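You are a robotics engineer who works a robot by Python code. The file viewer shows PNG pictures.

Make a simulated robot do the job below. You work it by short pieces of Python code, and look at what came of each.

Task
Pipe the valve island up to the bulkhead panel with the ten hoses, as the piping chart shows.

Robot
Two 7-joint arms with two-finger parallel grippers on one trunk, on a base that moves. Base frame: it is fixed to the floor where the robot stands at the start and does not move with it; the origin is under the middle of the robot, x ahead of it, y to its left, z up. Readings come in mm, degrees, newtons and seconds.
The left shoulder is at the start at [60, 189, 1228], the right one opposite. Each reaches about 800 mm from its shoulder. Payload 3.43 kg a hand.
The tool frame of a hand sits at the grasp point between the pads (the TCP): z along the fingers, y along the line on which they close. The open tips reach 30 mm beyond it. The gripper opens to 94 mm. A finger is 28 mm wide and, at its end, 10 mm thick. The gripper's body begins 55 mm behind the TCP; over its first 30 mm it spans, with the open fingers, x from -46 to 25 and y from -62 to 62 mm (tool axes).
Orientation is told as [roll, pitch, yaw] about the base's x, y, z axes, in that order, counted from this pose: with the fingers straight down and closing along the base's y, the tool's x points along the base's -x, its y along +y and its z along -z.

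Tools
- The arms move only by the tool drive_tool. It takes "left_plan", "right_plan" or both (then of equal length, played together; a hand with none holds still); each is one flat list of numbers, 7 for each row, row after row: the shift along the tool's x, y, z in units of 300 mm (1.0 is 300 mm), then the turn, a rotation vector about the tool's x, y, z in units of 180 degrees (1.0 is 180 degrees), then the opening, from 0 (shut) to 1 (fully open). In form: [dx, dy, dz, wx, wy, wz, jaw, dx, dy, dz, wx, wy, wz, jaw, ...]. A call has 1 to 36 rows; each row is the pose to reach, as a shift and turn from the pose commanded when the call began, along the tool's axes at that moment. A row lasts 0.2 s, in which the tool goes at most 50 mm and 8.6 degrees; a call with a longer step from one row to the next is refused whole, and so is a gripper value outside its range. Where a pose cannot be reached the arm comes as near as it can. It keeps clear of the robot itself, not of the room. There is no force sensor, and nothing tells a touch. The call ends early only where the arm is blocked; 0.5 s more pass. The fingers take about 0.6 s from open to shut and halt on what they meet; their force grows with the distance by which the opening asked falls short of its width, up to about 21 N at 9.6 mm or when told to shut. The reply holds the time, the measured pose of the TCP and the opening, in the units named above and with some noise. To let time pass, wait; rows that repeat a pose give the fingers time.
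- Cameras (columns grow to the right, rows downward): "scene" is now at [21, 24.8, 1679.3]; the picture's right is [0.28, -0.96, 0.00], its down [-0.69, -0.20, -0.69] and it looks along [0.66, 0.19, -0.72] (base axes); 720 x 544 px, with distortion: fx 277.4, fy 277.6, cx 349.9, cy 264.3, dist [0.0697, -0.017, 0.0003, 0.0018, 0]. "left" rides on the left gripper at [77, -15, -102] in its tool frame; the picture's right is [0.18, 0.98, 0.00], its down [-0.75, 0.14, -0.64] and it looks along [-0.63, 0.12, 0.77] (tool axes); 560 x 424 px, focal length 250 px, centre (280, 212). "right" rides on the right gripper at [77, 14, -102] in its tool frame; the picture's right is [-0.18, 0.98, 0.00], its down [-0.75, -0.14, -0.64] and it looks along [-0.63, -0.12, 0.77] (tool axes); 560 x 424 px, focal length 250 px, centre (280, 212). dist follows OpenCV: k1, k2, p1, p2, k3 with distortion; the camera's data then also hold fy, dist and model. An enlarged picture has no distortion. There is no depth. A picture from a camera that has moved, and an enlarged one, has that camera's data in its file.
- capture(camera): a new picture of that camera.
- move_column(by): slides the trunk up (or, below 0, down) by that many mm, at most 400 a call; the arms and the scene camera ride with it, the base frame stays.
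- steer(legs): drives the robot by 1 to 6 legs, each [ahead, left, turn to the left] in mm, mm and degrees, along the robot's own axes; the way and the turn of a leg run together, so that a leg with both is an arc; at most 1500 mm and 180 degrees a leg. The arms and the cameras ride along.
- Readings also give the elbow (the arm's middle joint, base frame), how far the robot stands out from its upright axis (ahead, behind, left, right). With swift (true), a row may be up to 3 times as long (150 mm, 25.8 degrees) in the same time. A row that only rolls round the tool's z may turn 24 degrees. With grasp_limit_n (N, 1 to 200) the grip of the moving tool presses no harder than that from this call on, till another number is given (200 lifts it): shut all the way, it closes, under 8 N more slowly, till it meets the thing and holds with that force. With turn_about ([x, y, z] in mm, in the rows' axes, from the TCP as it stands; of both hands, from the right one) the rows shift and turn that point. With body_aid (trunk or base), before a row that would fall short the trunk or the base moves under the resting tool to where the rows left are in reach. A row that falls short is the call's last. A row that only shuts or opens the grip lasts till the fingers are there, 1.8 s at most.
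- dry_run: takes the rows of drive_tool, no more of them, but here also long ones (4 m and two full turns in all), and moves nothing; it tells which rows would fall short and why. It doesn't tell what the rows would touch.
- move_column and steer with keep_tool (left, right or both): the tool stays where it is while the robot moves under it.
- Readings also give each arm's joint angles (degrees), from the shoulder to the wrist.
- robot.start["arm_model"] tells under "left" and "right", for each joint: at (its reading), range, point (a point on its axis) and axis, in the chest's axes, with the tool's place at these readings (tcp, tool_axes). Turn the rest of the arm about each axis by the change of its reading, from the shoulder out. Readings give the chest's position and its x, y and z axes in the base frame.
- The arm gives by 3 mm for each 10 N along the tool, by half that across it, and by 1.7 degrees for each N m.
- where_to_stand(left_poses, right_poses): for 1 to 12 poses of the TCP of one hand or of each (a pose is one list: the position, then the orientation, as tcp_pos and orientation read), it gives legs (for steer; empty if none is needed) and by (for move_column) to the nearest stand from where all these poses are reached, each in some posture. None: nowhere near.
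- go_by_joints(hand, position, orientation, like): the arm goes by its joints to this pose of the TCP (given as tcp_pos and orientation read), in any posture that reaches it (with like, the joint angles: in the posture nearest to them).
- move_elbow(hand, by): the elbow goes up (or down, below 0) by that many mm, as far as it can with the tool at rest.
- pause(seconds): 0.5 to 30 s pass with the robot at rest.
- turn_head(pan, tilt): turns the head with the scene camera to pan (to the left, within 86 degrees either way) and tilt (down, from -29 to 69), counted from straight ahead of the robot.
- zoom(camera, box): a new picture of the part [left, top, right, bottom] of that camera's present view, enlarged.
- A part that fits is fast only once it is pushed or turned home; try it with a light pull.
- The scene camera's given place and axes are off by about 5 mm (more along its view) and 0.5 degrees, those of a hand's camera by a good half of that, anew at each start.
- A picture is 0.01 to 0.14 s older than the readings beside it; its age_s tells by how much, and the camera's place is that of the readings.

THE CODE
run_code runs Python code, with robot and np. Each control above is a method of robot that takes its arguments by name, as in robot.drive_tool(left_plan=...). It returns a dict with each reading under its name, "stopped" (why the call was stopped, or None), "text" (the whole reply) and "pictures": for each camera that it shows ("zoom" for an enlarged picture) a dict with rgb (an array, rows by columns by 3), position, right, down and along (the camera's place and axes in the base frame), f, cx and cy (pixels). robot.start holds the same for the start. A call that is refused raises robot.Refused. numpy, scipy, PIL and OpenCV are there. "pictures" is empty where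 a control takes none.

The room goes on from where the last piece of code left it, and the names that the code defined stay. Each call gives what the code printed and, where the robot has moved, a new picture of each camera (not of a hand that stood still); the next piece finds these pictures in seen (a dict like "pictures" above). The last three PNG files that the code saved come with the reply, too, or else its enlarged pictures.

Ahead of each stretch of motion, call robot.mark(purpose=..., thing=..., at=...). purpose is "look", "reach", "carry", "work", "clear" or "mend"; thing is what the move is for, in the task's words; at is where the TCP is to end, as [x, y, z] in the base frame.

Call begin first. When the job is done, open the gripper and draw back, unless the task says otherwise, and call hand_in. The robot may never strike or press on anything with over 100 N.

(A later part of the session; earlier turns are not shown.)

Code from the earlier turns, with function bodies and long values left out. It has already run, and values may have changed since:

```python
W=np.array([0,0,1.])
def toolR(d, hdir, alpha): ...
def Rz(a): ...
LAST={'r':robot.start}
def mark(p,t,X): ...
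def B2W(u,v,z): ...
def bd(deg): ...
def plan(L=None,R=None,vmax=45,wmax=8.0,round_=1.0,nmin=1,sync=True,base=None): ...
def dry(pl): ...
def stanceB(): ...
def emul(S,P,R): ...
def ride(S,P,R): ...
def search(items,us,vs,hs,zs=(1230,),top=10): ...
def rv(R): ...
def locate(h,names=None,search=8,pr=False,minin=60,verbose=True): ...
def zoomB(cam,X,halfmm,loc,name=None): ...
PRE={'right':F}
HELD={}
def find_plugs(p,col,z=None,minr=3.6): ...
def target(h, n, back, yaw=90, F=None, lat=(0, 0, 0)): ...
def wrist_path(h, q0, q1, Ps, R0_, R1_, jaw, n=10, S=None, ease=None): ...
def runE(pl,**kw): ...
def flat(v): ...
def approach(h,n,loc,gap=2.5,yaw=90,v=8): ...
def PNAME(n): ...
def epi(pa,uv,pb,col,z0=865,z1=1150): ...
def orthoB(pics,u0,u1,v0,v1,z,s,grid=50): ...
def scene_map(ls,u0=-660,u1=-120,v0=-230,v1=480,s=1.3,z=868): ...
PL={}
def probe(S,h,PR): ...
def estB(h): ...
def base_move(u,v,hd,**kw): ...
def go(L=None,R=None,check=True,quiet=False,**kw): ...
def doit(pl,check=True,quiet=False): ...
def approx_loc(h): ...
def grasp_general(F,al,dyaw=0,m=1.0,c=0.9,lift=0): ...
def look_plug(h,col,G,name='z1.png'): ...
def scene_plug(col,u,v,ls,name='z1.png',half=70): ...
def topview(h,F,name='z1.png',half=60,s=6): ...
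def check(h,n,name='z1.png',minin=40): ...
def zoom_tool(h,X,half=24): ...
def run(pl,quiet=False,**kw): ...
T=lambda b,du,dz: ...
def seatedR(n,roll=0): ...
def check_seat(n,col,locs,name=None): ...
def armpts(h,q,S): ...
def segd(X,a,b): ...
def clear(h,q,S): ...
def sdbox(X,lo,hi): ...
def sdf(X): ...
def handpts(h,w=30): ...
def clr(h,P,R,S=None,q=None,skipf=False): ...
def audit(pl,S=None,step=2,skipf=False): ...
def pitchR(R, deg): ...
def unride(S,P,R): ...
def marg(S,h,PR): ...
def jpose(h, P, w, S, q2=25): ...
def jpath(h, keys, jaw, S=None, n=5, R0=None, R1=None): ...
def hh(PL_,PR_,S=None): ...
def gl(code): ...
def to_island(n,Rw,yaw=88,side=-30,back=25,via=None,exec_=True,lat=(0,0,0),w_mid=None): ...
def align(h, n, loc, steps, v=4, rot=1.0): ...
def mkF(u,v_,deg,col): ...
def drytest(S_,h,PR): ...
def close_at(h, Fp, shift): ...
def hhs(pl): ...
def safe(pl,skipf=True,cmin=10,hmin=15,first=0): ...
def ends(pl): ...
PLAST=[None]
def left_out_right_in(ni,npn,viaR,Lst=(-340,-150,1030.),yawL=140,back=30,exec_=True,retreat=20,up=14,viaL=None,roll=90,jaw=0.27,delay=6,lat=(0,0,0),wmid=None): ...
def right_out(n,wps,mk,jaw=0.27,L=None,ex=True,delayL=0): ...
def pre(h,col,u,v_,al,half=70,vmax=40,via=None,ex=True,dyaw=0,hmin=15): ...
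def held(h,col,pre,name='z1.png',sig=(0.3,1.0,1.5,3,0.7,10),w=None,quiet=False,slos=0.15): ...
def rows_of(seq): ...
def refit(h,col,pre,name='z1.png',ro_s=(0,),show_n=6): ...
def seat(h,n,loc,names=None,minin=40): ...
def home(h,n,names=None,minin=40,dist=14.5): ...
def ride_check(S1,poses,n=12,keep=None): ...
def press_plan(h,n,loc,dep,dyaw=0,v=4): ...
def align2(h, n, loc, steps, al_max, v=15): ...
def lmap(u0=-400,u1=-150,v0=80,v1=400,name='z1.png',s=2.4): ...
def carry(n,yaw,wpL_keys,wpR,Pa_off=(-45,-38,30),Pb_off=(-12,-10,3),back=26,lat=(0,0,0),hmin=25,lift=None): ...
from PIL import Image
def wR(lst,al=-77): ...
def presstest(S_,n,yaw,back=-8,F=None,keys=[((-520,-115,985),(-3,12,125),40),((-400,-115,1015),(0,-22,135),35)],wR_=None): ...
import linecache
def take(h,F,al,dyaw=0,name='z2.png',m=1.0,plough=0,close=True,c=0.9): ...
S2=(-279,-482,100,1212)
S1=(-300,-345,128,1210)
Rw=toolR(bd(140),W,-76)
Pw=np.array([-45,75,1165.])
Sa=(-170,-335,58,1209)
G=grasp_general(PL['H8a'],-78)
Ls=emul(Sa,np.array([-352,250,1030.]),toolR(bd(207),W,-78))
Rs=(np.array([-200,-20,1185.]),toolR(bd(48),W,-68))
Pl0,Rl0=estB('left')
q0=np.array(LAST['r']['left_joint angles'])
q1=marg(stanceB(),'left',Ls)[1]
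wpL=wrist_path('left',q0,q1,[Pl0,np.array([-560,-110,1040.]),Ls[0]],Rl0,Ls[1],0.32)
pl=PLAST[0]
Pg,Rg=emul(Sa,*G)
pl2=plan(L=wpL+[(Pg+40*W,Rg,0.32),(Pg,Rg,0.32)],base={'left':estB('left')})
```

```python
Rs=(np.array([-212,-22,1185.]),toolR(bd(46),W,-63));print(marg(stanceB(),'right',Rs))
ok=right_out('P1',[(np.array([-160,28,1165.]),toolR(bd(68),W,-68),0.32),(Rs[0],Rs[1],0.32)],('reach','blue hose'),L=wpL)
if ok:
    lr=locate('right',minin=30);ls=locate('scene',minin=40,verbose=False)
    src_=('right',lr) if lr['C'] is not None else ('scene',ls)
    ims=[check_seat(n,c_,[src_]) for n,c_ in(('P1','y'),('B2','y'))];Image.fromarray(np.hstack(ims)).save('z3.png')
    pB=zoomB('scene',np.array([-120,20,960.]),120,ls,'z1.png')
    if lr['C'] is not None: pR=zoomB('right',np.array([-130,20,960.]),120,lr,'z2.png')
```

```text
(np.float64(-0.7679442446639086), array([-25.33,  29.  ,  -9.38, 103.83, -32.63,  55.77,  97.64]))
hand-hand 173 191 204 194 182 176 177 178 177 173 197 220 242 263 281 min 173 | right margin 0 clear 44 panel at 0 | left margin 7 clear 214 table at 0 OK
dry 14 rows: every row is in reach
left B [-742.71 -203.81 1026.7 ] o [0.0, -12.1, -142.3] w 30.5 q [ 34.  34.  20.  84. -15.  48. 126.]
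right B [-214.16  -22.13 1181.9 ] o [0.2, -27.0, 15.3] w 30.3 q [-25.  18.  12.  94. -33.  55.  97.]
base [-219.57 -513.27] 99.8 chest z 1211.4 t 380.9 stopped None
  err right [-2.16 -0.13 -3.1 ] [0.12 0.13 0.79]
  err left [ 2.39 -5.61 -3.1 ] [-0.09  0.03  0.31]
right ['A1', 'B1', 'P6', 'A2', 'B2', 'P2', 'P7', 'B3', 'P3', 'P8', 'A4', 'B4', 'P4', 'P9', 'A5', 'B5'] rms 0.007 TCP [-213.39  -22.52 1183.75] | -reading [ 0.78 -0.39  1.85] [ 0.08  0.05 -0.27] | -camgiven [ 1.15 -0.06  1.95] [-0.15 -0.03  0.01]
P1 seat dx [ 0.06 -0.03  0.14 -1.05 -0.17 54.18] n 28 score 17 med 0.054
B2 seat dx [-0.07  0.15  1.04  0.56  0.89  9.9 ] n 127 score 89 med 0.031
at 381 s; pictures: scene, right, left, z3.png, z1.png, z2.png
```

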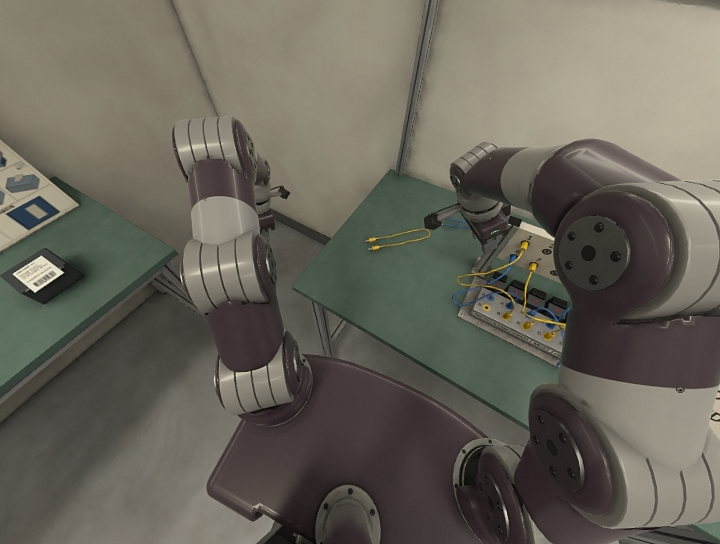

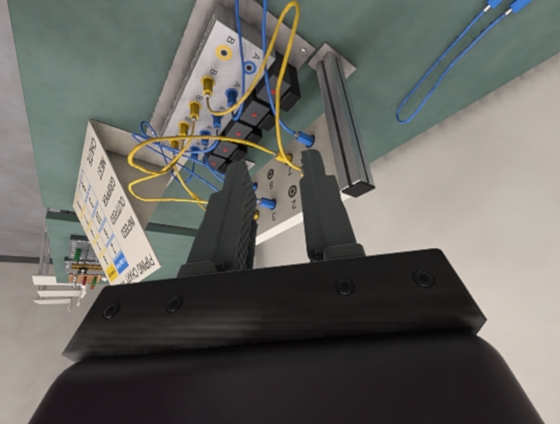

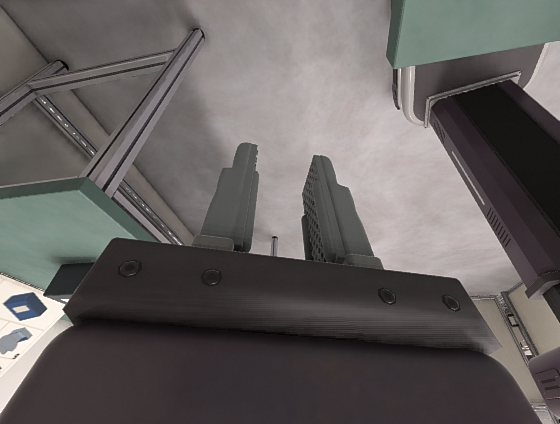

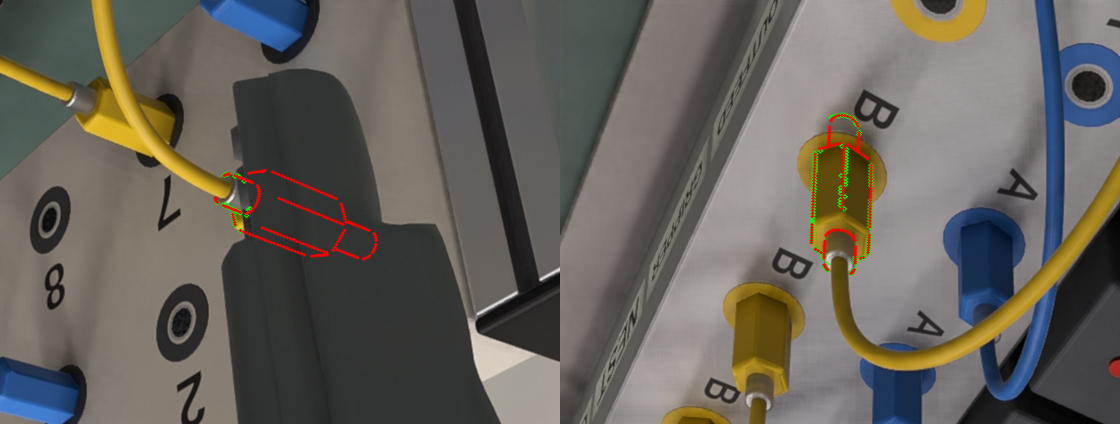

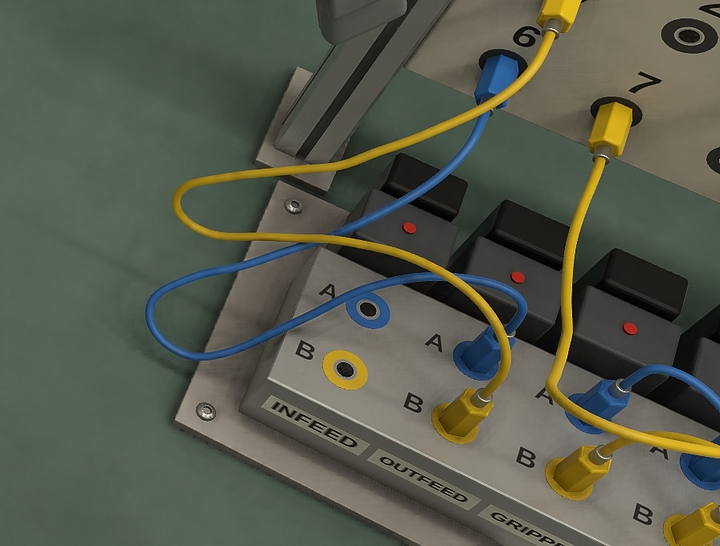

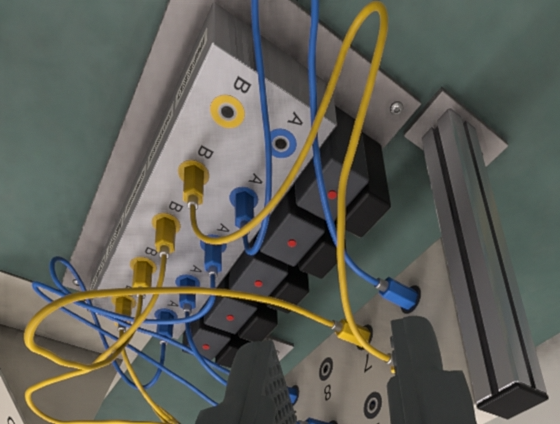

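```python
print('yellow')
for uv in [(503,365),(485,305),(430,262),(360,243),(300,239),(230,237),(182,220),(185,183),(240,174),(330,165),(420,135),(500,98),(540,55)]:
    print(uv,[tuple(int(a) for a in x) for x in epi(pB,uv,pR,'y',865,1070)])
print('blue')
for uv in [(518,295),(470,280),(410,278),(355,297),(300,322),(240,347),(185,357),(152,315),(200,275),(280,253),(350,230),(420,192),(470,145)]:
    print(uv,[tuple(int(a) for a in x) for x in epi(pB,uv,pR,'b',865,1010)])
Image.fromarray(check_seat('P1','y',[('scene',ls)])).save('z3.png')
mark('reach','blue hose plug',B2W(*G[0]));base_move(*Sa[:3])
F=pre('left','b',-350,272,-78,half=30,ex=False)
Image.fromarray(zoomB('left',np.array([-340,290,871.]),90,approx_loc('left'))['rgb']).save('z1.png')
```

```text
yellow
(503, 365) [(-64, -20, 994), (-56, 2, 964), (-27, 75, 866)]
(485, 305) [(-98, -53, 1068), (-93, -39, 1050), (-91, -33, 1043), (-89, -28, 1036), (-77, 8, 990), (-73, 20, 974), (-69, 32, 960)]
(430, 262) [(-121, -44, 1067), (-119, -37, 1058), (-112, -13, 1028), (-105, 11, 997), (-104, 13, 995), (-103, 19, 987), (-101, 25, 980), (-76, 113, 870)]
(360, 243) [(-146, -48, 1064), (-143, -34, 1047), (-142, -30, 1042), (-128, 31, 963), (-113, 93, 884)]
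(300, 239) [(-149, 35, 942), (-140, 83, 879)]
(230, 237) [(-176, 34, 920), (-170, 71, 870)]
(182, 220) [(-198, 39, 909)]
(185, 183) [(-209, 9, 977), (-207, 33, 946)]
(240, 174) [(-197, -45, 1068), (-197, -40, 1062), (-192, 4, 1006), (-188, 37, 965)]
(330, 165) [(-166, -11, 1055), (-157, 42, 992)]
(420, 135) [(-132, 54, 1022)]
(500, 98) [(-111, 73, 1043)]
(540, 55) [(-105, 97, 1052)]
blue
(518, 295) [(-69, 11, 1002), (-58, 42, 964)]
(470, 280) [(-90, 3, 1007), (-84, 22, 984), (-80, 37, 965), (-56, 110, 873)]
(410, 278) [(-107, 10, 982), (-102, 28, 959), (-87, 81, 891)]
(355, 297) [(-116, 21, 938), (-111, 41, 910)]
(300, 322) [(-131, 9, 916)]
(240, 347) [(-148, -4, 894)]
(185, 357) []
(152, 315) []
(200, 275) [(-186, -26, 965), (-180, 13, 909)]
(280, 253) [(-160, -8, 982), (-154, 28, 934)]
(350, 230) [(-140, 5, 1001), (-132, 44, 952)]
(420, 192) [(-114, 65, 974)]
(470, 145) [(-104, 91, 988)]
P1 seat dx [ -0.36  -0.    -0.29  -0.69  -0.89 -11.41] n 148 score 66 med 0.087
left B [-353.66  244.42 1026.  ] o [0.0, -12.2, 175.9] w 30.5 q [ 34.  34.  20.  83. -15.  48. 126.]
right B [ 160.07   25.99 1181.2 ] o [0.2, -26.8, -26.6] w 30.3 q [-25.  18.  12.  94. -33.  55.  97.]
base [-172.29 -338.91] 58.0 chest z 1210.8 t 383.7 stopped None
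X [-363.47  268.76  871.  ] deg 195.3 roll 1.1 pitch -0.0 med 0.039 [173] score 124
hh at grasp 287 margin at grasp 18 clear (np.float64(82.2869520928748), 'table')
hand-hand 282 279 279 280 283 min 279 | left margin 8 clear 107 table at 4 OK
dry 4 rows: every row is in reach
at 384 s; pictures: scene, right, left, z3.png, z1.png
```

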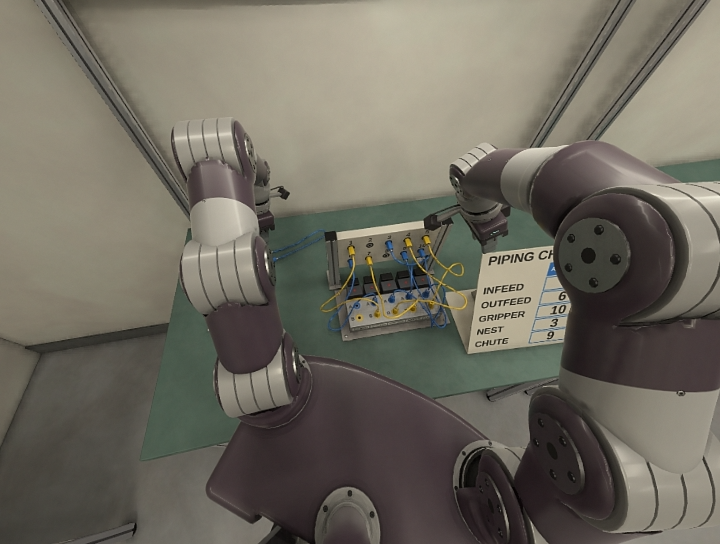

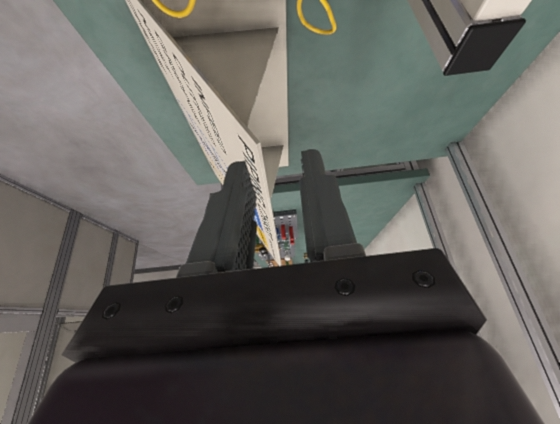

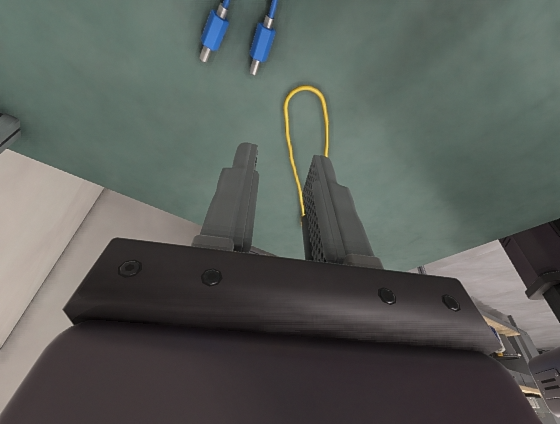

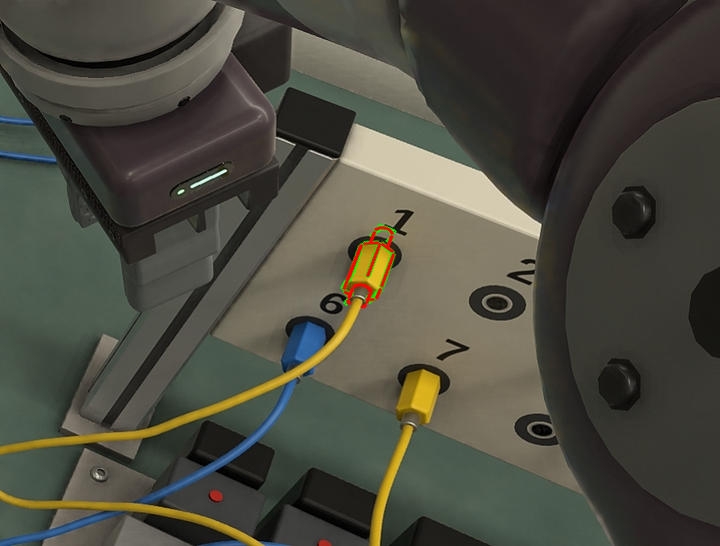

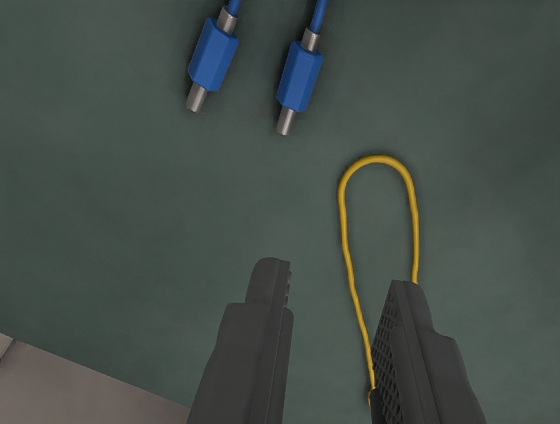

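```python
F=pre('left','b',-352,272,-78,half=30)
topview('left',F,'z2.png')
```

```text
X [-363.46  268.77  871.  ] deg 195.4 roll 0.7 pitch -0.0 med 0.039 [173] score 124
hh at grasp 287 margin at grasp 18 clear (np.float64(82.31559234698284), 'table')
hand-hand 282 279 279 280 283 min 279 | left margin 8 clear 107 table at 4 OK
dry 4 rows: every row is in reach
left B [-344.99  273.97  920.2 ] o [0.1, -11.9, 163.9] w 30.5 q [ 32.  51.  22.  72. -18.  39. 120.]
right B [ 160.54   25.22 1182.  ] o [0.4, -27.0, -26.6] w 30.3 q [-25.  18.  12.  94. -33.  55.  97.]
base [-172.29 -338.91] 58.0 chest z 1210.7 t 385.1 stopped None
  err left [-1.71 -0.34 -2.32] [-0.07 -0.12 -0.04]
X [-362.49  268.8   870.57] deg 195.5 roll 1.5 pitch -0.1 med 0.021 [188] score 156
at 385 s; pictures: scene, left, z1.png, z2.png
```

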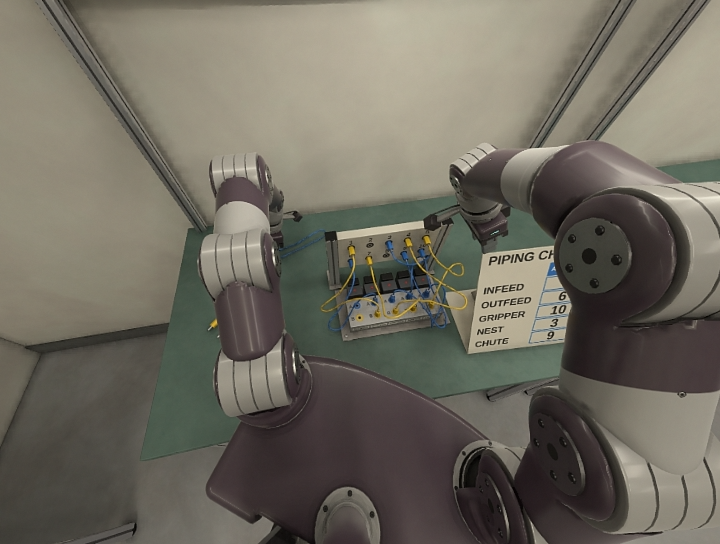

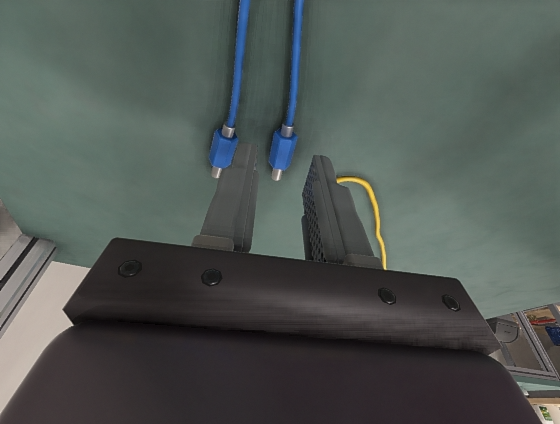

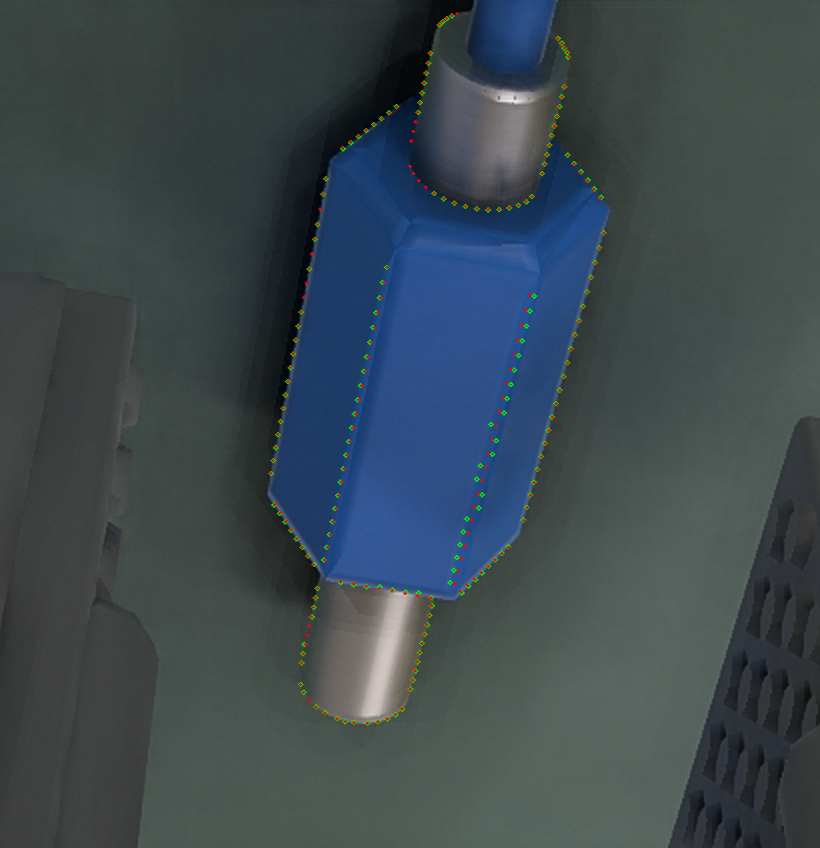

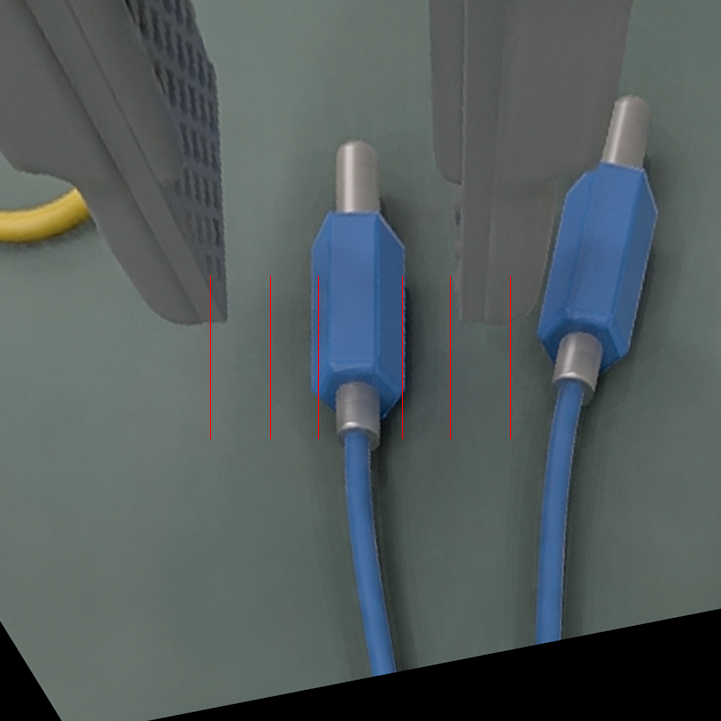

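```python
mark('reach','blue hose plug',B2W(*grasp_general(F,-78)[0]))
take('left',F,-78,c=0.5,m=1.5)
Pl0,Rl0=estB('left')
wp=[(Pl0+np.array([1,-4,22]),Rl0,0,14),(np.array([-325,170,935.]),Rz(22)@Rl0,0,26),(np.array([-330,40,945.]),Rz(38)@Rl0,0,30),(np.array([-460,-70,950.]),Rz(30)@Rl0,0,32),(np.array([-625,-160,958.]),Rz(18)@Rl0,0,28)]
pl=plan(L=wp,base={'left':(Pl0,Rl0)},round_=0.8);ok=safe(pl)
S2=(-279,-482,100,1210)
ride_check(S2,dict(left=wp[-1][:2],right=estB('right')),6,keep='left')
```

```text
dry 2 rows: every row is in reach
inhand left dx [ 0.38 -0.06  0.11 -0.26 -0.05  0.65] X [-15.61   0.31  30.17] tip [-30.3    0.33  33.22] alpha -78.3 med 0.019 n 168 score 136
left B [-343.17  274.26  893.9 ] o [0.2, -11.9, 163.8] w 13.7 q [ 32.  55.  22.  70. -19.  38. 120.]
right B [ 160.52   25.44 1182.  ] o [0.3, -27.0, -26.6] w 30.3 q [-25.  18.  12.  94. -33.  55.  97.]
base [-172.29 -338.91] 58.0 chest z 1210.7 t 386.4 stopped None
held left dx [ -0.11  -0.07  -0.09  -0.01  -0.62 -25.74] X [-15.51  -0.11  30.22] tip [-30.19  -0.27  33.27] alpha -78.3 med 0.022 n 95 score 72 corner margin 1.52
hand-hand 286 283 279 275 272 269 265 265 262 263 266 279 319 339 355 367 383 395 411 425 417 415 413 min 262 | left margin 14 clear 74 panel at 6 OK
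dry 22 rows: every row is in reach
-172,-338,57 l(-625,-160) m17 t61 r(161,24) m0 c45
-201,-360,66 l(-625,-160) m28 t61 r(75,47) m0 p86
-227,-386,74 l(-625,-160) m26 t61 r(-13,57) m0 p78
-249,-415,83 l(-625,-160) m27 t61 r(-102,55) m0 p82
-266,-447,91 l(-625,-160) m34 t61 r(-189,39) m0 p93
-279,-482,100 l(-625,-160) m34 t61 r(-274,11) m0 p154
at 386 s; pictures: scene, left, z2.png
```

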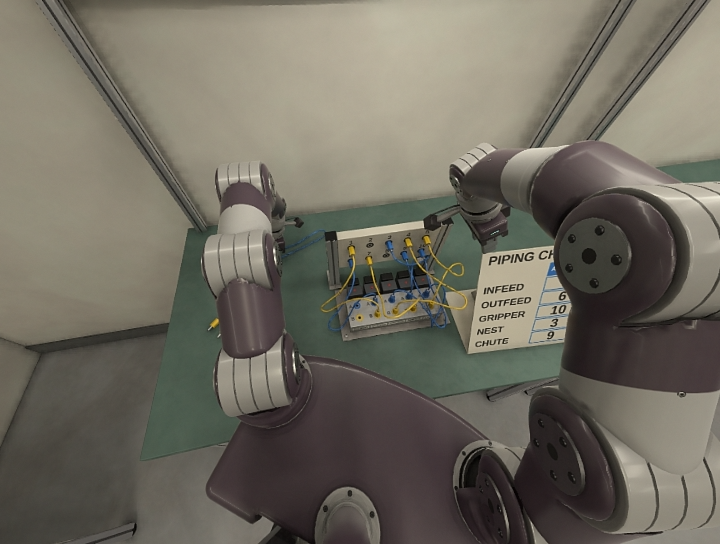

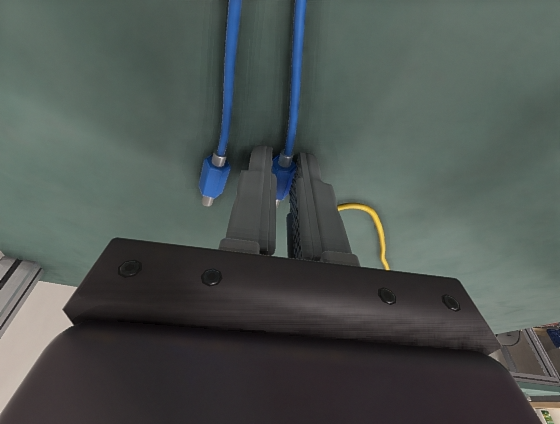

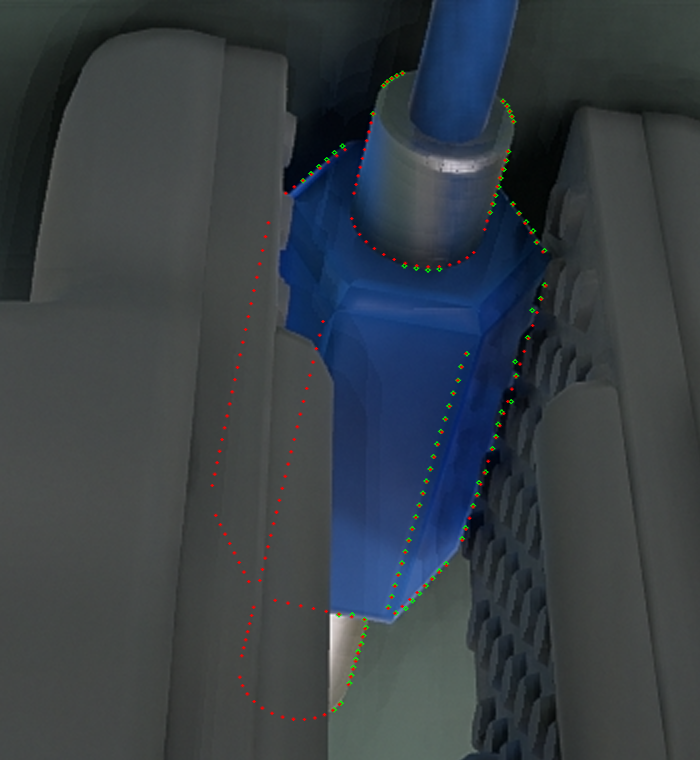

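```python
wp=[(Pl0+np.array([2,-4,24]),Rl0,0,14),(np.array([-285,180,1000.]),Rz(26)@Rl0,0,28),(np.array([-255,60,1060.]),Rz(48)@Rl0,0,30),(np.array([-290,-25,1060.]),Rz(48)@Rl0,0,30),(np.array([-440,-110,1010.]),Rz(32)@Rl0,0,32),(np.array([-615,-170,960.]),Rz(18)@Rl0,0,28)]
pl=plan(L=wp,base={'left':(Pl0,Rl0)},round_=0.8);ok=safe(pl);audit(pl)
for d in(40,70,100):
    print('dir',d)
    for v in(170,130,90,50):
        print(v,[int(marg(S2,'right',grasp_general(mkF(u,v,d,'b'),-78))[0]) for u in(-360,-330,-300,-270,-240)])
```

```text
hand-hand 286 277 260 248 236 226 218 238 256 283 315 355 395 404 min 217 | left margin 3 clear 32 panel at 8 OK
dry 27 rows: every row is in reach
left 0:m18/t0 2:m18/t28 4:m18/t61 6:m17/p45 8:m16/p32 10:m8/p35 12:m3/p52 14:m4/p89 16:m7/p137 18:m5/t131 20:m8/t114 22:m14/t99 24:m22/t85 26:m18/t71 27:m15/t63
dir 40
170 [-99, -99, -4, 2, 7]
130 [-2, 4, 9, 13, 17]
90 [8, 13, 17, 21, 24]
50 [16, 20, 24, 27, 30]
dir 70
170 [1, 8, 13, 17, 20]
130 [14, 19, 22, 25, 28]
90 [22, 26, 29, 32, 34]
50 [28, 31, 35, 37, 40]
dir 100
170 [13, 18, 21, 23, 26]
130 [23, 27, 30, 32, 34]
90 [30, 34, 36, 39, 41]
50 [37, 40, 42, 44, 47]
at 386 s; pictures: scene
```

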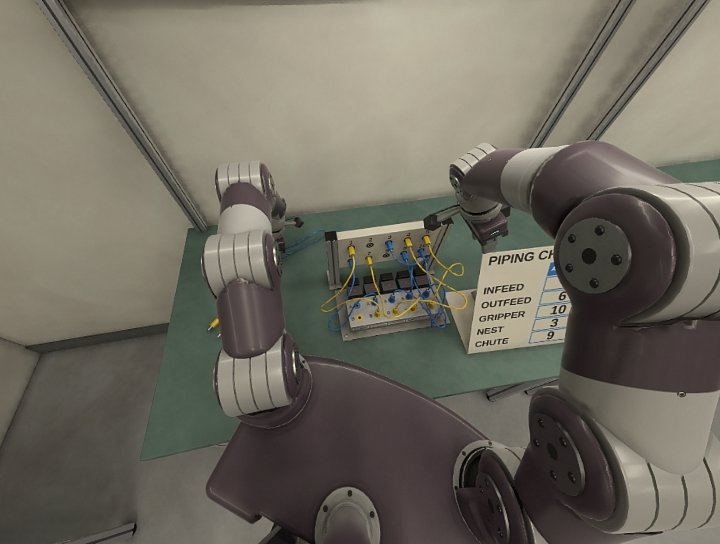

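```python
pl=plan(L=wp[:-1],base={'left':(Pl0,Rl0)},round_=0.8)
if safe(pl):
    mark('carry','blue hose',B2W(*wp[-1][0]));runE(pl)
    ls=locate('scene',minin=40,verbose=False);p=zoomB('scene',np.array([-320,200,871.]),200,ls,'z1.png');print(np.round(find_plugs(p,'b')))
```

```text
hand-hand 286 283 277 269 260 254 247 241 236 230 226 217 218 227 238 247 257 269 283 300 316 min 217 | left margin 3 clear 32 panel at 8 OK
dry 20 rows: every row is in reach
left B [-441.03 -109.76 1006.7 ] o [0.0, -11.9, -164.1] w 13.7 q [ 79. -17.  54. 134. -54.  15. 144.]
right B [ 160.44   24.81 1182.2 ] o [0.4, -27.0, -26.6] w 30.3 q [-25.  18.  12.  94. -33.  55.  97.]
base [-172.29 -338.91] 58.0 chest z 1212.2 t 391.8 stopped None
  err left [-1.03  0.24 -3.3 ] [ 0.02 -0.02 -0.17]
[[-339.  258.   96.  349.]]
at 392 s; pictures: scene, left, z1.png
```

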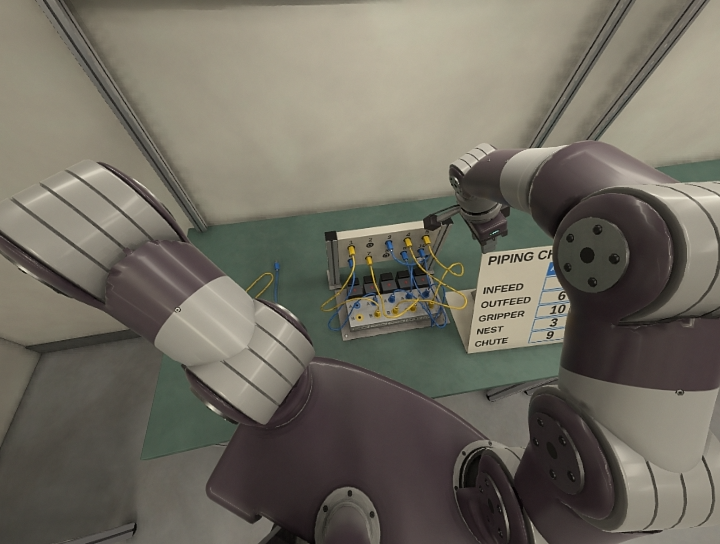

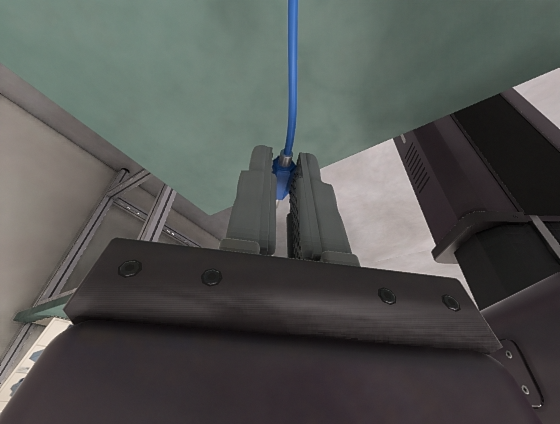

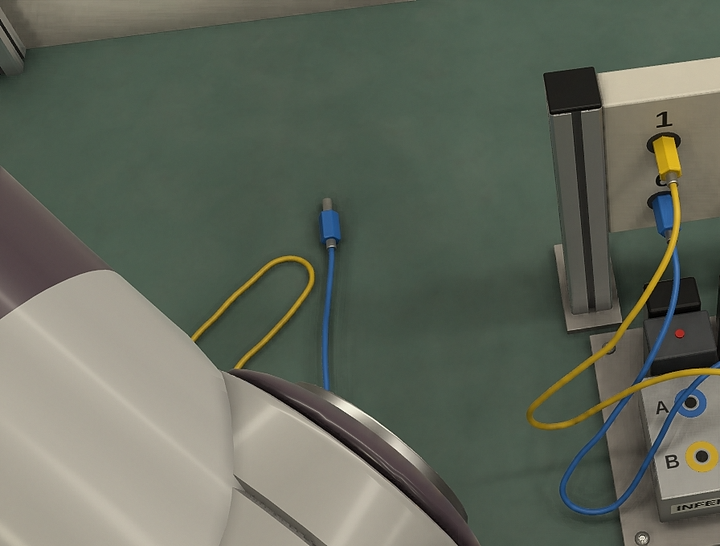

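```python
Ft=scene_plug('b',-339,258,ls,None,half=40)
def ride_hh(S1,PLs,PRs,keep=None,n=8):
    S0=stanceB();th=np.radians(S1[2]-S0[2]);D=np.array(S1[:2])-np.array(S0[:2]);out=[]
    for t in np.linspace(0,1,n):
        c=Rz(np.degrees(th*(t-1)/2))[:2,:2]@D*np.sin(th*t/2)/np.sin(th/2) if abs(th)>1e-3 else D*t
        S_=(S0[0]+c[0],S0[1]+c[1],S0[2]+np.degrees(th)*t,S0[3])
        a=PLs if keep in('left','both') else ride(S_,*PLs);b=PRs if keep in('right','both') else ride(S_,*PRs)
        out.append('%d(m%d,%d)'%(hh(a,b,S_),marg(S_,'left',a)[0],marg(S_,'right',b)[0]))
    print(' '.join(out))
ride_hh(S2,estB('left'),estB('right'),'left')
Pl1,Rl1=estB('left')
for P in((-385,-250,965),(-400,-240,965),(-420,-240,965),(-400,-220,1000)):
    for a in(0,15):
        m,q=marg(S2,'left',(np.array(P,float),Rz(a)@Rl1));print(P,a,int(m),None if q is None else q.round(),int(hh((np.array(P,float),Rz(a)@Rl1),grasp_general(mkF(-345,160,86,'b'),-78),S2)))
print(robot.start['arm_model']['left'])
```

```text
[[-339.  258.   95.  356.]]
X [-338.3   255.68  871.  ] deg 92.5 roll -0.4 pitch -0.0 med 0.064 [187] score 102
317(m8,0) 294(m8,0) 259(m11,0) 219(m14,0) 159(m16,0) 99(m17,0) 39(m16,0) -16(m16,0)
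(-385, -250, 965) 0 3 [-36. -13.  79.  90.  -6.  35. 169.] 77
(-385, -250, 965) 15 -5 [-34. -16.  84.  86.  -1.  38. 177.] 79
(-400, -240, 965) 0 5 [-32. -10.  76.  91.  -7.  34. 166.] 81
(-400, -240, 965) 15 -2 [-30. -16.  85.  84.  -2.  39. 175.] 84
(-420, -240, 965) 0 7 [-28. -10.  75.  94.  -9.  32. 164.] 95
(-420, -240, 965) 15 0 [-26. -16.  83.  87.  -4.  37. 172.] 98
(-400, -220, 1000) 0 7 [-31. -10.  69.  92.  -7.  40. 164.] 57
(-400, -220, 1000) 15 -1 [-29. -16.  78.  85.  -3.  45. 173.] 61
{'at': [60.16, 21.99, 27.65, 103.17, 0.0, 27.18, -60.17], 'range': [[-129.0, 129.0], [-18.0, 155.0], [-26.0, 95.0], [2.0, 147.0], [-164.0, 164.0], [-115.0, 55.0], [-172.0, 172.0]], 'point': [[59.0, 187.5, -99.3], [59.0, 187.4, 0.7], [88.4, 238.8, 148.0], [159.7, 363.1, 224.6], [194.8, 424.2, 163.5], [236.7, 497.3, 0.0], [236.8, 497.4, -70.0]], 'axis': [[-0.0008, -0.0012, 1.0], [-0.8674, 0.4975, -0.0001], [-0.8674, 0.4975, -0.0001], [-0.8674, 0.4975, -0.0001], [-0.2281, -0.3974, 0.8888], [-0.8674, 0.4975, -0.0001], [-0.0009, -0.0013, 1.0]], 'slides': [False, False, False, False, False, False, False], 'tcp': [236.9, 497.6, -205.0], 'tool_axes': [[-1.0, 0.0001, -0.0009], [0.0, 1.0, 0.0013], [0.0009, 0.0013, -1.0]]}
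at 392 s; pictures: 3342_zoom.png, 3343_zoom.png
```

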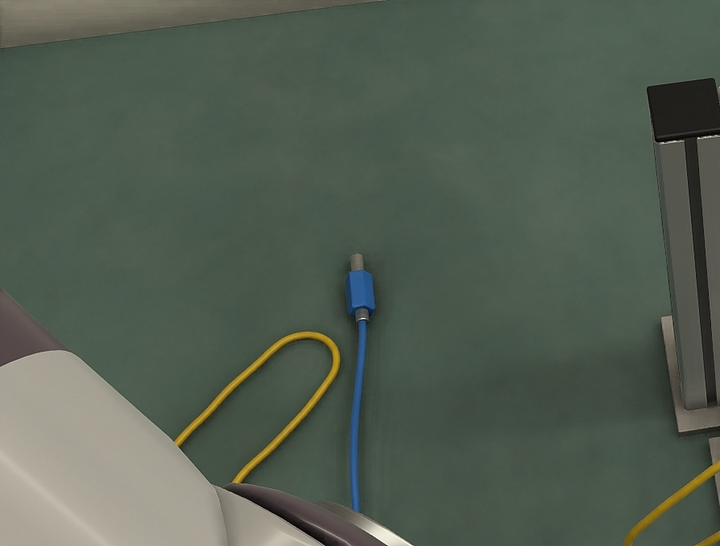

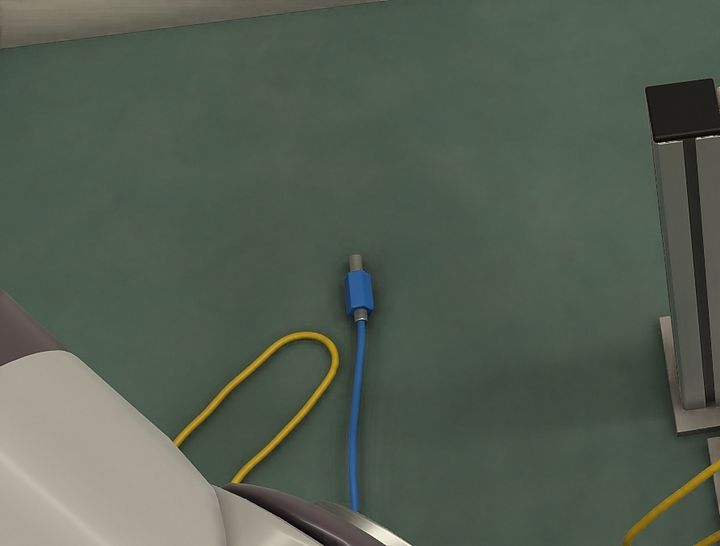

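```python
HELD['left']=held('left','b',PRE['left'],name=None)
GR=grasp_general(Ft,-78)
for yaw in(80,88,96):
    print(yaw);res=search([('right',GR),('left',target('left','A1',-8,yaw=yaw))],range(-380,-240,20),range(-470,-380,15),range(95,130,5),zs=(1210,),top=4)
for S_ in((-260,-400,100),(-270,-390,100),(-279,-400,104),(-279,-410,108)):
    S_=S_+(1210,);print(S_,int(marg(S_,'right',GR)[0]),int(hh(estB('left'),GR,S_)));ride_hh(S_,estB('left'),estB('right'),'left')
```

```text
held left dx [ -0.03  -0.06  -0.07   0.12  -0.19 -30.42] X [-15.53  -0.03  30.21] tip [-30.21  -0.08  33.3 ] alpha -78.1 med 0.012 n 97 score 83 corner margin 1.54
80
25 (-360, -455, 120, 1210) [26, 25]
25 (-380, -425, 120, 1210) [33, 25]
24 (-380, -425, 115, 1210) [30, 24]
24 (-380, -440, 115, 1210) [27, 24]
88
27 (-380, -395, 105, 1210) [29, 27]
27 (-360, -395, 120, 1210) [37, 27]
27 (-360, -410, 115, 1210) [32, 27]
26 (-360, -410, 110, 1210) [28, 26]
96
27 (-320, -410, 120, 1210) [32, 27]
27 (-340, -395, 110, 1210) [30, 27]
27 (-320, -410, 115, 1210) [29, 27]
27 (-320, -395, 125, 1210) [38, 27]
(-260, -400, 100, 1210) 11 90
317(m8,0) 294(m8,0) 267(m8,0) 238(m11,0) 195(m12,0) 145(m14,0) 94(m15,0) 46(m16,0)
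(-270, -390, 100, 1210) 16 90
317(m8,0) 294(m8,0) 266(m8,0) 236(m9,0) 195(m11,0) 144(m12,0) 95(m14,0) 49(m14,0)
(-279, -400, 104, 1210) 18 87
317(m8,0) 292(m8,0) 260(m8,0) 227(m10,0) 174(m11,0) 119(m13,0) 66(m14,0) 21(m14,0)
(-279, -410, 108, 1210) 20 86
317(m8,0) 289(m8,0) 257(m8,0) 217(m11,0) 157(m13,0) 97(m14,0) 42(m15,0) 1(m15,0)
at 392 s; pictures: 3344_zoom.png
```

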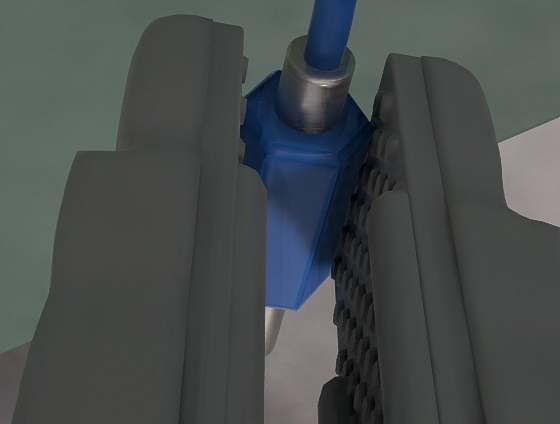

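```python
def rel(S_,a,l,z): 
    return np.array([S_[0],S_[1],0])+Rz(S_[2])@np.array([a,l,0.])+np.array([0,0,z])
def presstest2(S_,n,yaw,back=-8,F=None,Rw=None):
    Pl0,Rl0=estB('left');q0=np.array(LAST['r']['left_joint angles']);S=stanceB()
    Pi,Ri=emul(S_,*target('left',n,26,yaw=yaw,F=F));Ph,_=emul(S_,*target('left',n,back,yaw=yaw,F=F));Pa=Pi+rel((0,0,S[2]),-30,50,30);q1=marg(S,'left',(Pa,Ri))[1]
    if q1 is None: print(S_,'none');return
    keys=[(rel(S,430,260,1000),(-3,12,125),36),(rel(S,430,120,1015),(0,-22,135),32)]
    wpL=jpath('left',[(Pl0,q0[4:],q0[1])]+keys+[(Pa,q1[4:],q1[1])],0,R0=Rl0,R1=Ri,n=3)+[(Pi,Ri,0,45),(Ph,Ri,0,18)]
    pl=plan(L=wpL,R=Rw,base={h:estB(h) for h in('left','right')},vmax=48,wmax=8.5,sync=False);print(np.round(S_),yaw,int(marg(S,'left',(Ph,Ri))[0]),'Rpick',int(marg(S_,'right',GR)[0]),end=' ');return dry(pl)
S=stanceB();Rw=[(rel(S,500,-300,1160),toolR(bd(S[2]-35),W,-70),0.32)]
for S_ in((-279,-482,100,1210),(-279,-410,104,1210),(-279,-410,104,1160),(-290,-440,112,1210),(-290,-440,112,1160),(-320,-455,120,1160),(-270,-450,118,1160)):
    for yaw in(S_[2]-18,):
        presstest2(S_,'A1',yaw,Rw=Rw)
```

```text
[-279 -482  100 1210] 82 12 Rpick -99 dry 28 rows: left hand would fall short: row 2, 3, 4, 5, 6, 7, 8 (row 2: joint 2, 7 at its end (1 is at the shoulder); short by 23.0 mm and 9.0 degrees; another posture of the arm reaches the last pose; with body_aid the robot looks for a place from which the rows are in reach)
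[-279 -410  104 1210] 86 14 Rpick 16 dry 28 rows: left hand would fall short: row 2, 3, 4, 5, 6, 7, 8, 21, 22, 23, 24, 25, 26, 27, 28 (row 2: joint 2, 7 at its end (1 is at the shoulder); short by 23.0 mm and 9.0 degrees; the last pose is in reach with the trunk moved by -200.0 mm; with body_aid the robot looks for a place from which the rows are in reach)
[-279 -410  104 1160] 86 16 Rpick 13 dry 28 rows: left hand would fall short: row 2, 3, 4, 5, 6, 7, 8, 22, 23, 24, 25, 26, 27, 28 (row 2: joint 2, 7 at its end (1 is at the shoulder); short by 23.0 mm and 9.0 degrees; the last pose is in reach with the trunk moved by -150.0 mm; with body_aid the robot looks for a place from which the rows are in reach)
[-290 -440  112 1210] 94 22 Rpick 17 dry 30 rows: left hand would fall short: row 2, 3, 4, 5, 6, 7, 8, 22, 23, 24, 25, 26, 27, 28, 29, 30 (row 2: joint 2, 7 at its end (1 is at the shoulder); short by 23.0 mm and 9.0 degrees; no clear posture reaches the last pose from here; it does with the base -71.0 mm ahead and -71.0 to the left; it does with the tool turned by [-7.0, 20.0, -21.0] degrees about the base axes; with body_aid the robot looks for a place from which the rows are in reach)
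[-290 -440  112 1160] 94 23 Rpick 14 dry 30 rows: left hand would fall short: row 2, 3, 4, 5, 6, 7, 8, 23, 24, 25, 26, 27, 28, 29, 30 (row 2: joint 2, 7 at its end (1 is at the shoulder); short by 23.0 mm and 9.0 degrees; no clear posture reaches the last pose from here; it does with the base -100.0 mm ahead and 0.0 to the left; it does with the tool turned by [-7.0, 20.0, -21.0] degrees about the base axes; with body_aid the robot looks for a place from which the rows are in reach)
[-320 -455  120 1160] 102 14 Rpick 20 dry 31 rows: left hand would fall short: row 2, 3, 4, 5, 6, 7, 8, 23, 24, 25, 26, 27, 28, 29, 30, 31 (row 2: joint 2, 7 at its end (1 is at the shoulder); short by 23.0 mm and 9.0 degrees; no clear posture reaches the last pose from here; it does with the base -141.0 mm ahead and -141.0 to the left; with body_aid the robot looks for a place from which the rows are in reach)
[-270 -450  118 1160] 100 28 Rpick 15 dry 30 rows: left hand would fall short: row 2, 3, 4, 5, 6, 7, 8, 23, 24, 25, 26, 27, 28, 29, 30 (row 2: joint 2, 7 at its end (1 is at the shoulder); short by 23.0 mm and 9.0 degrees; no clear posture reaches the last pose from here; it does with the base -100.0 mm ahead and 0.0 to the left and the trunk moved by -150.0; with body_aid the robot looks for a place from which the rows are in reach)
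at 392 s; pictures: scene
```

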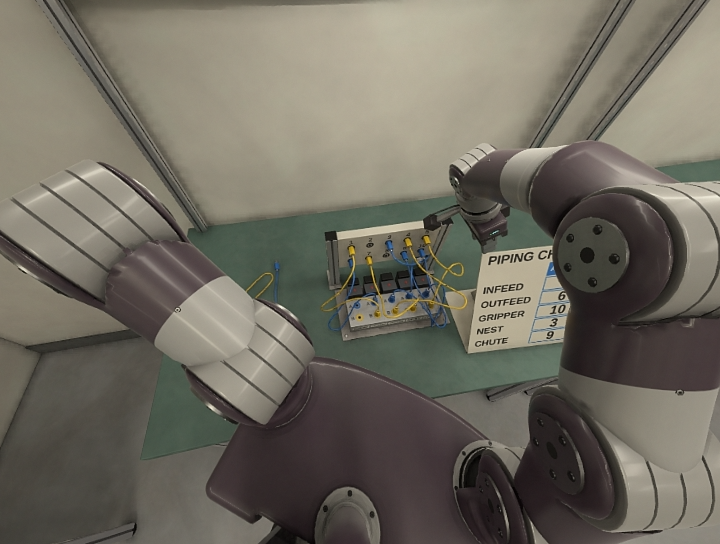

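```python
Sb=(-266,-392,100,1210)
ride_check(Sb,dict(left=estB('left'),right=estB('right')),6,keep='left')
mark('reach','second plug of the blue hose',B2W(*GR[0]))
r=base_move(*Sb[:3],keep_tool='left')
G=grasp_general(Ft,-78,lift=25)
via=[(np.array([-315,190,1060.]),toolR(bd(78),W,-73),0.32)]
pl=plan(R=via+[(G[0]+25*W,G[1],0.32),(G[0],G[1],0.32,18)],base={'right':estB('right')},vmax=42);ok=safe(pl)
if ok:
    runE(pl);F=look_plug('right','b',Ft);topview('right',F,'z2.png')
```

```text
-172,-338,57 l(-440,-110) m8 t113 r(161,23) m0 c45
-193,-343,66 l(-440,-110) m8 t113 r(83,63) m0 p74
-214,-351,74 l(-440,-110) m9 t113 r(0,91) m0 p58
-233,-362,83 l(-440,-110) m12 t113 r(-86,107) m0 p53
-250,-376,91 l(-440,-110) m14 t113 r(-173,110) m0 p56
-266,-392,100 l(-440,-110) m15 t113 r(-260,100) m0 p93
left B [-439.19 -108.17 1007.  ] o [0.0, -11.9, -163.9] w 13.7 q [-20.   7.  41. 112. -13.  30. 159.]
right B [-258.    102.48 1181.8 ] o [0.4, -26.9, 15.2] w 30.3 q [-25.  18.  12.  94. -33.  55.  98.]
base [-265.42 -386.14] 99.8 chest z 1213.5 t 398.8 stopped None
hand-hand 51 56 69 74 76 82 95 100 95 92 min 51 | right margin 1 clear 84 panel at 4 OK
dry 9 rows: every row is in reach
left B [-439.46 -108.1  1007.  ] o [0.0, -11.9, -163.9] w 13.7 q [-20.   7.  41. 112. -13.  30. 159.]
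right B [-335.7   236.88  918.8 ] o [-0.3, -11.8, 61.0] w 30.3 q [-17.  72.   6.  51.  -8.  41.  30.]
base [-265.42 -386.14] 99.8 chest z 1212.8 t 401.6 stopped None
  err right [ 1.69  2.11 -3.74] [-0.19 -0.3  -0.16]
X [-342.17  252.45  872.04] deg 91.6 roll 0.7 pitch -0.4 med 0.019 [181] score 158
at 402 s; pictures: scene, right, z1.png, z2.png
```

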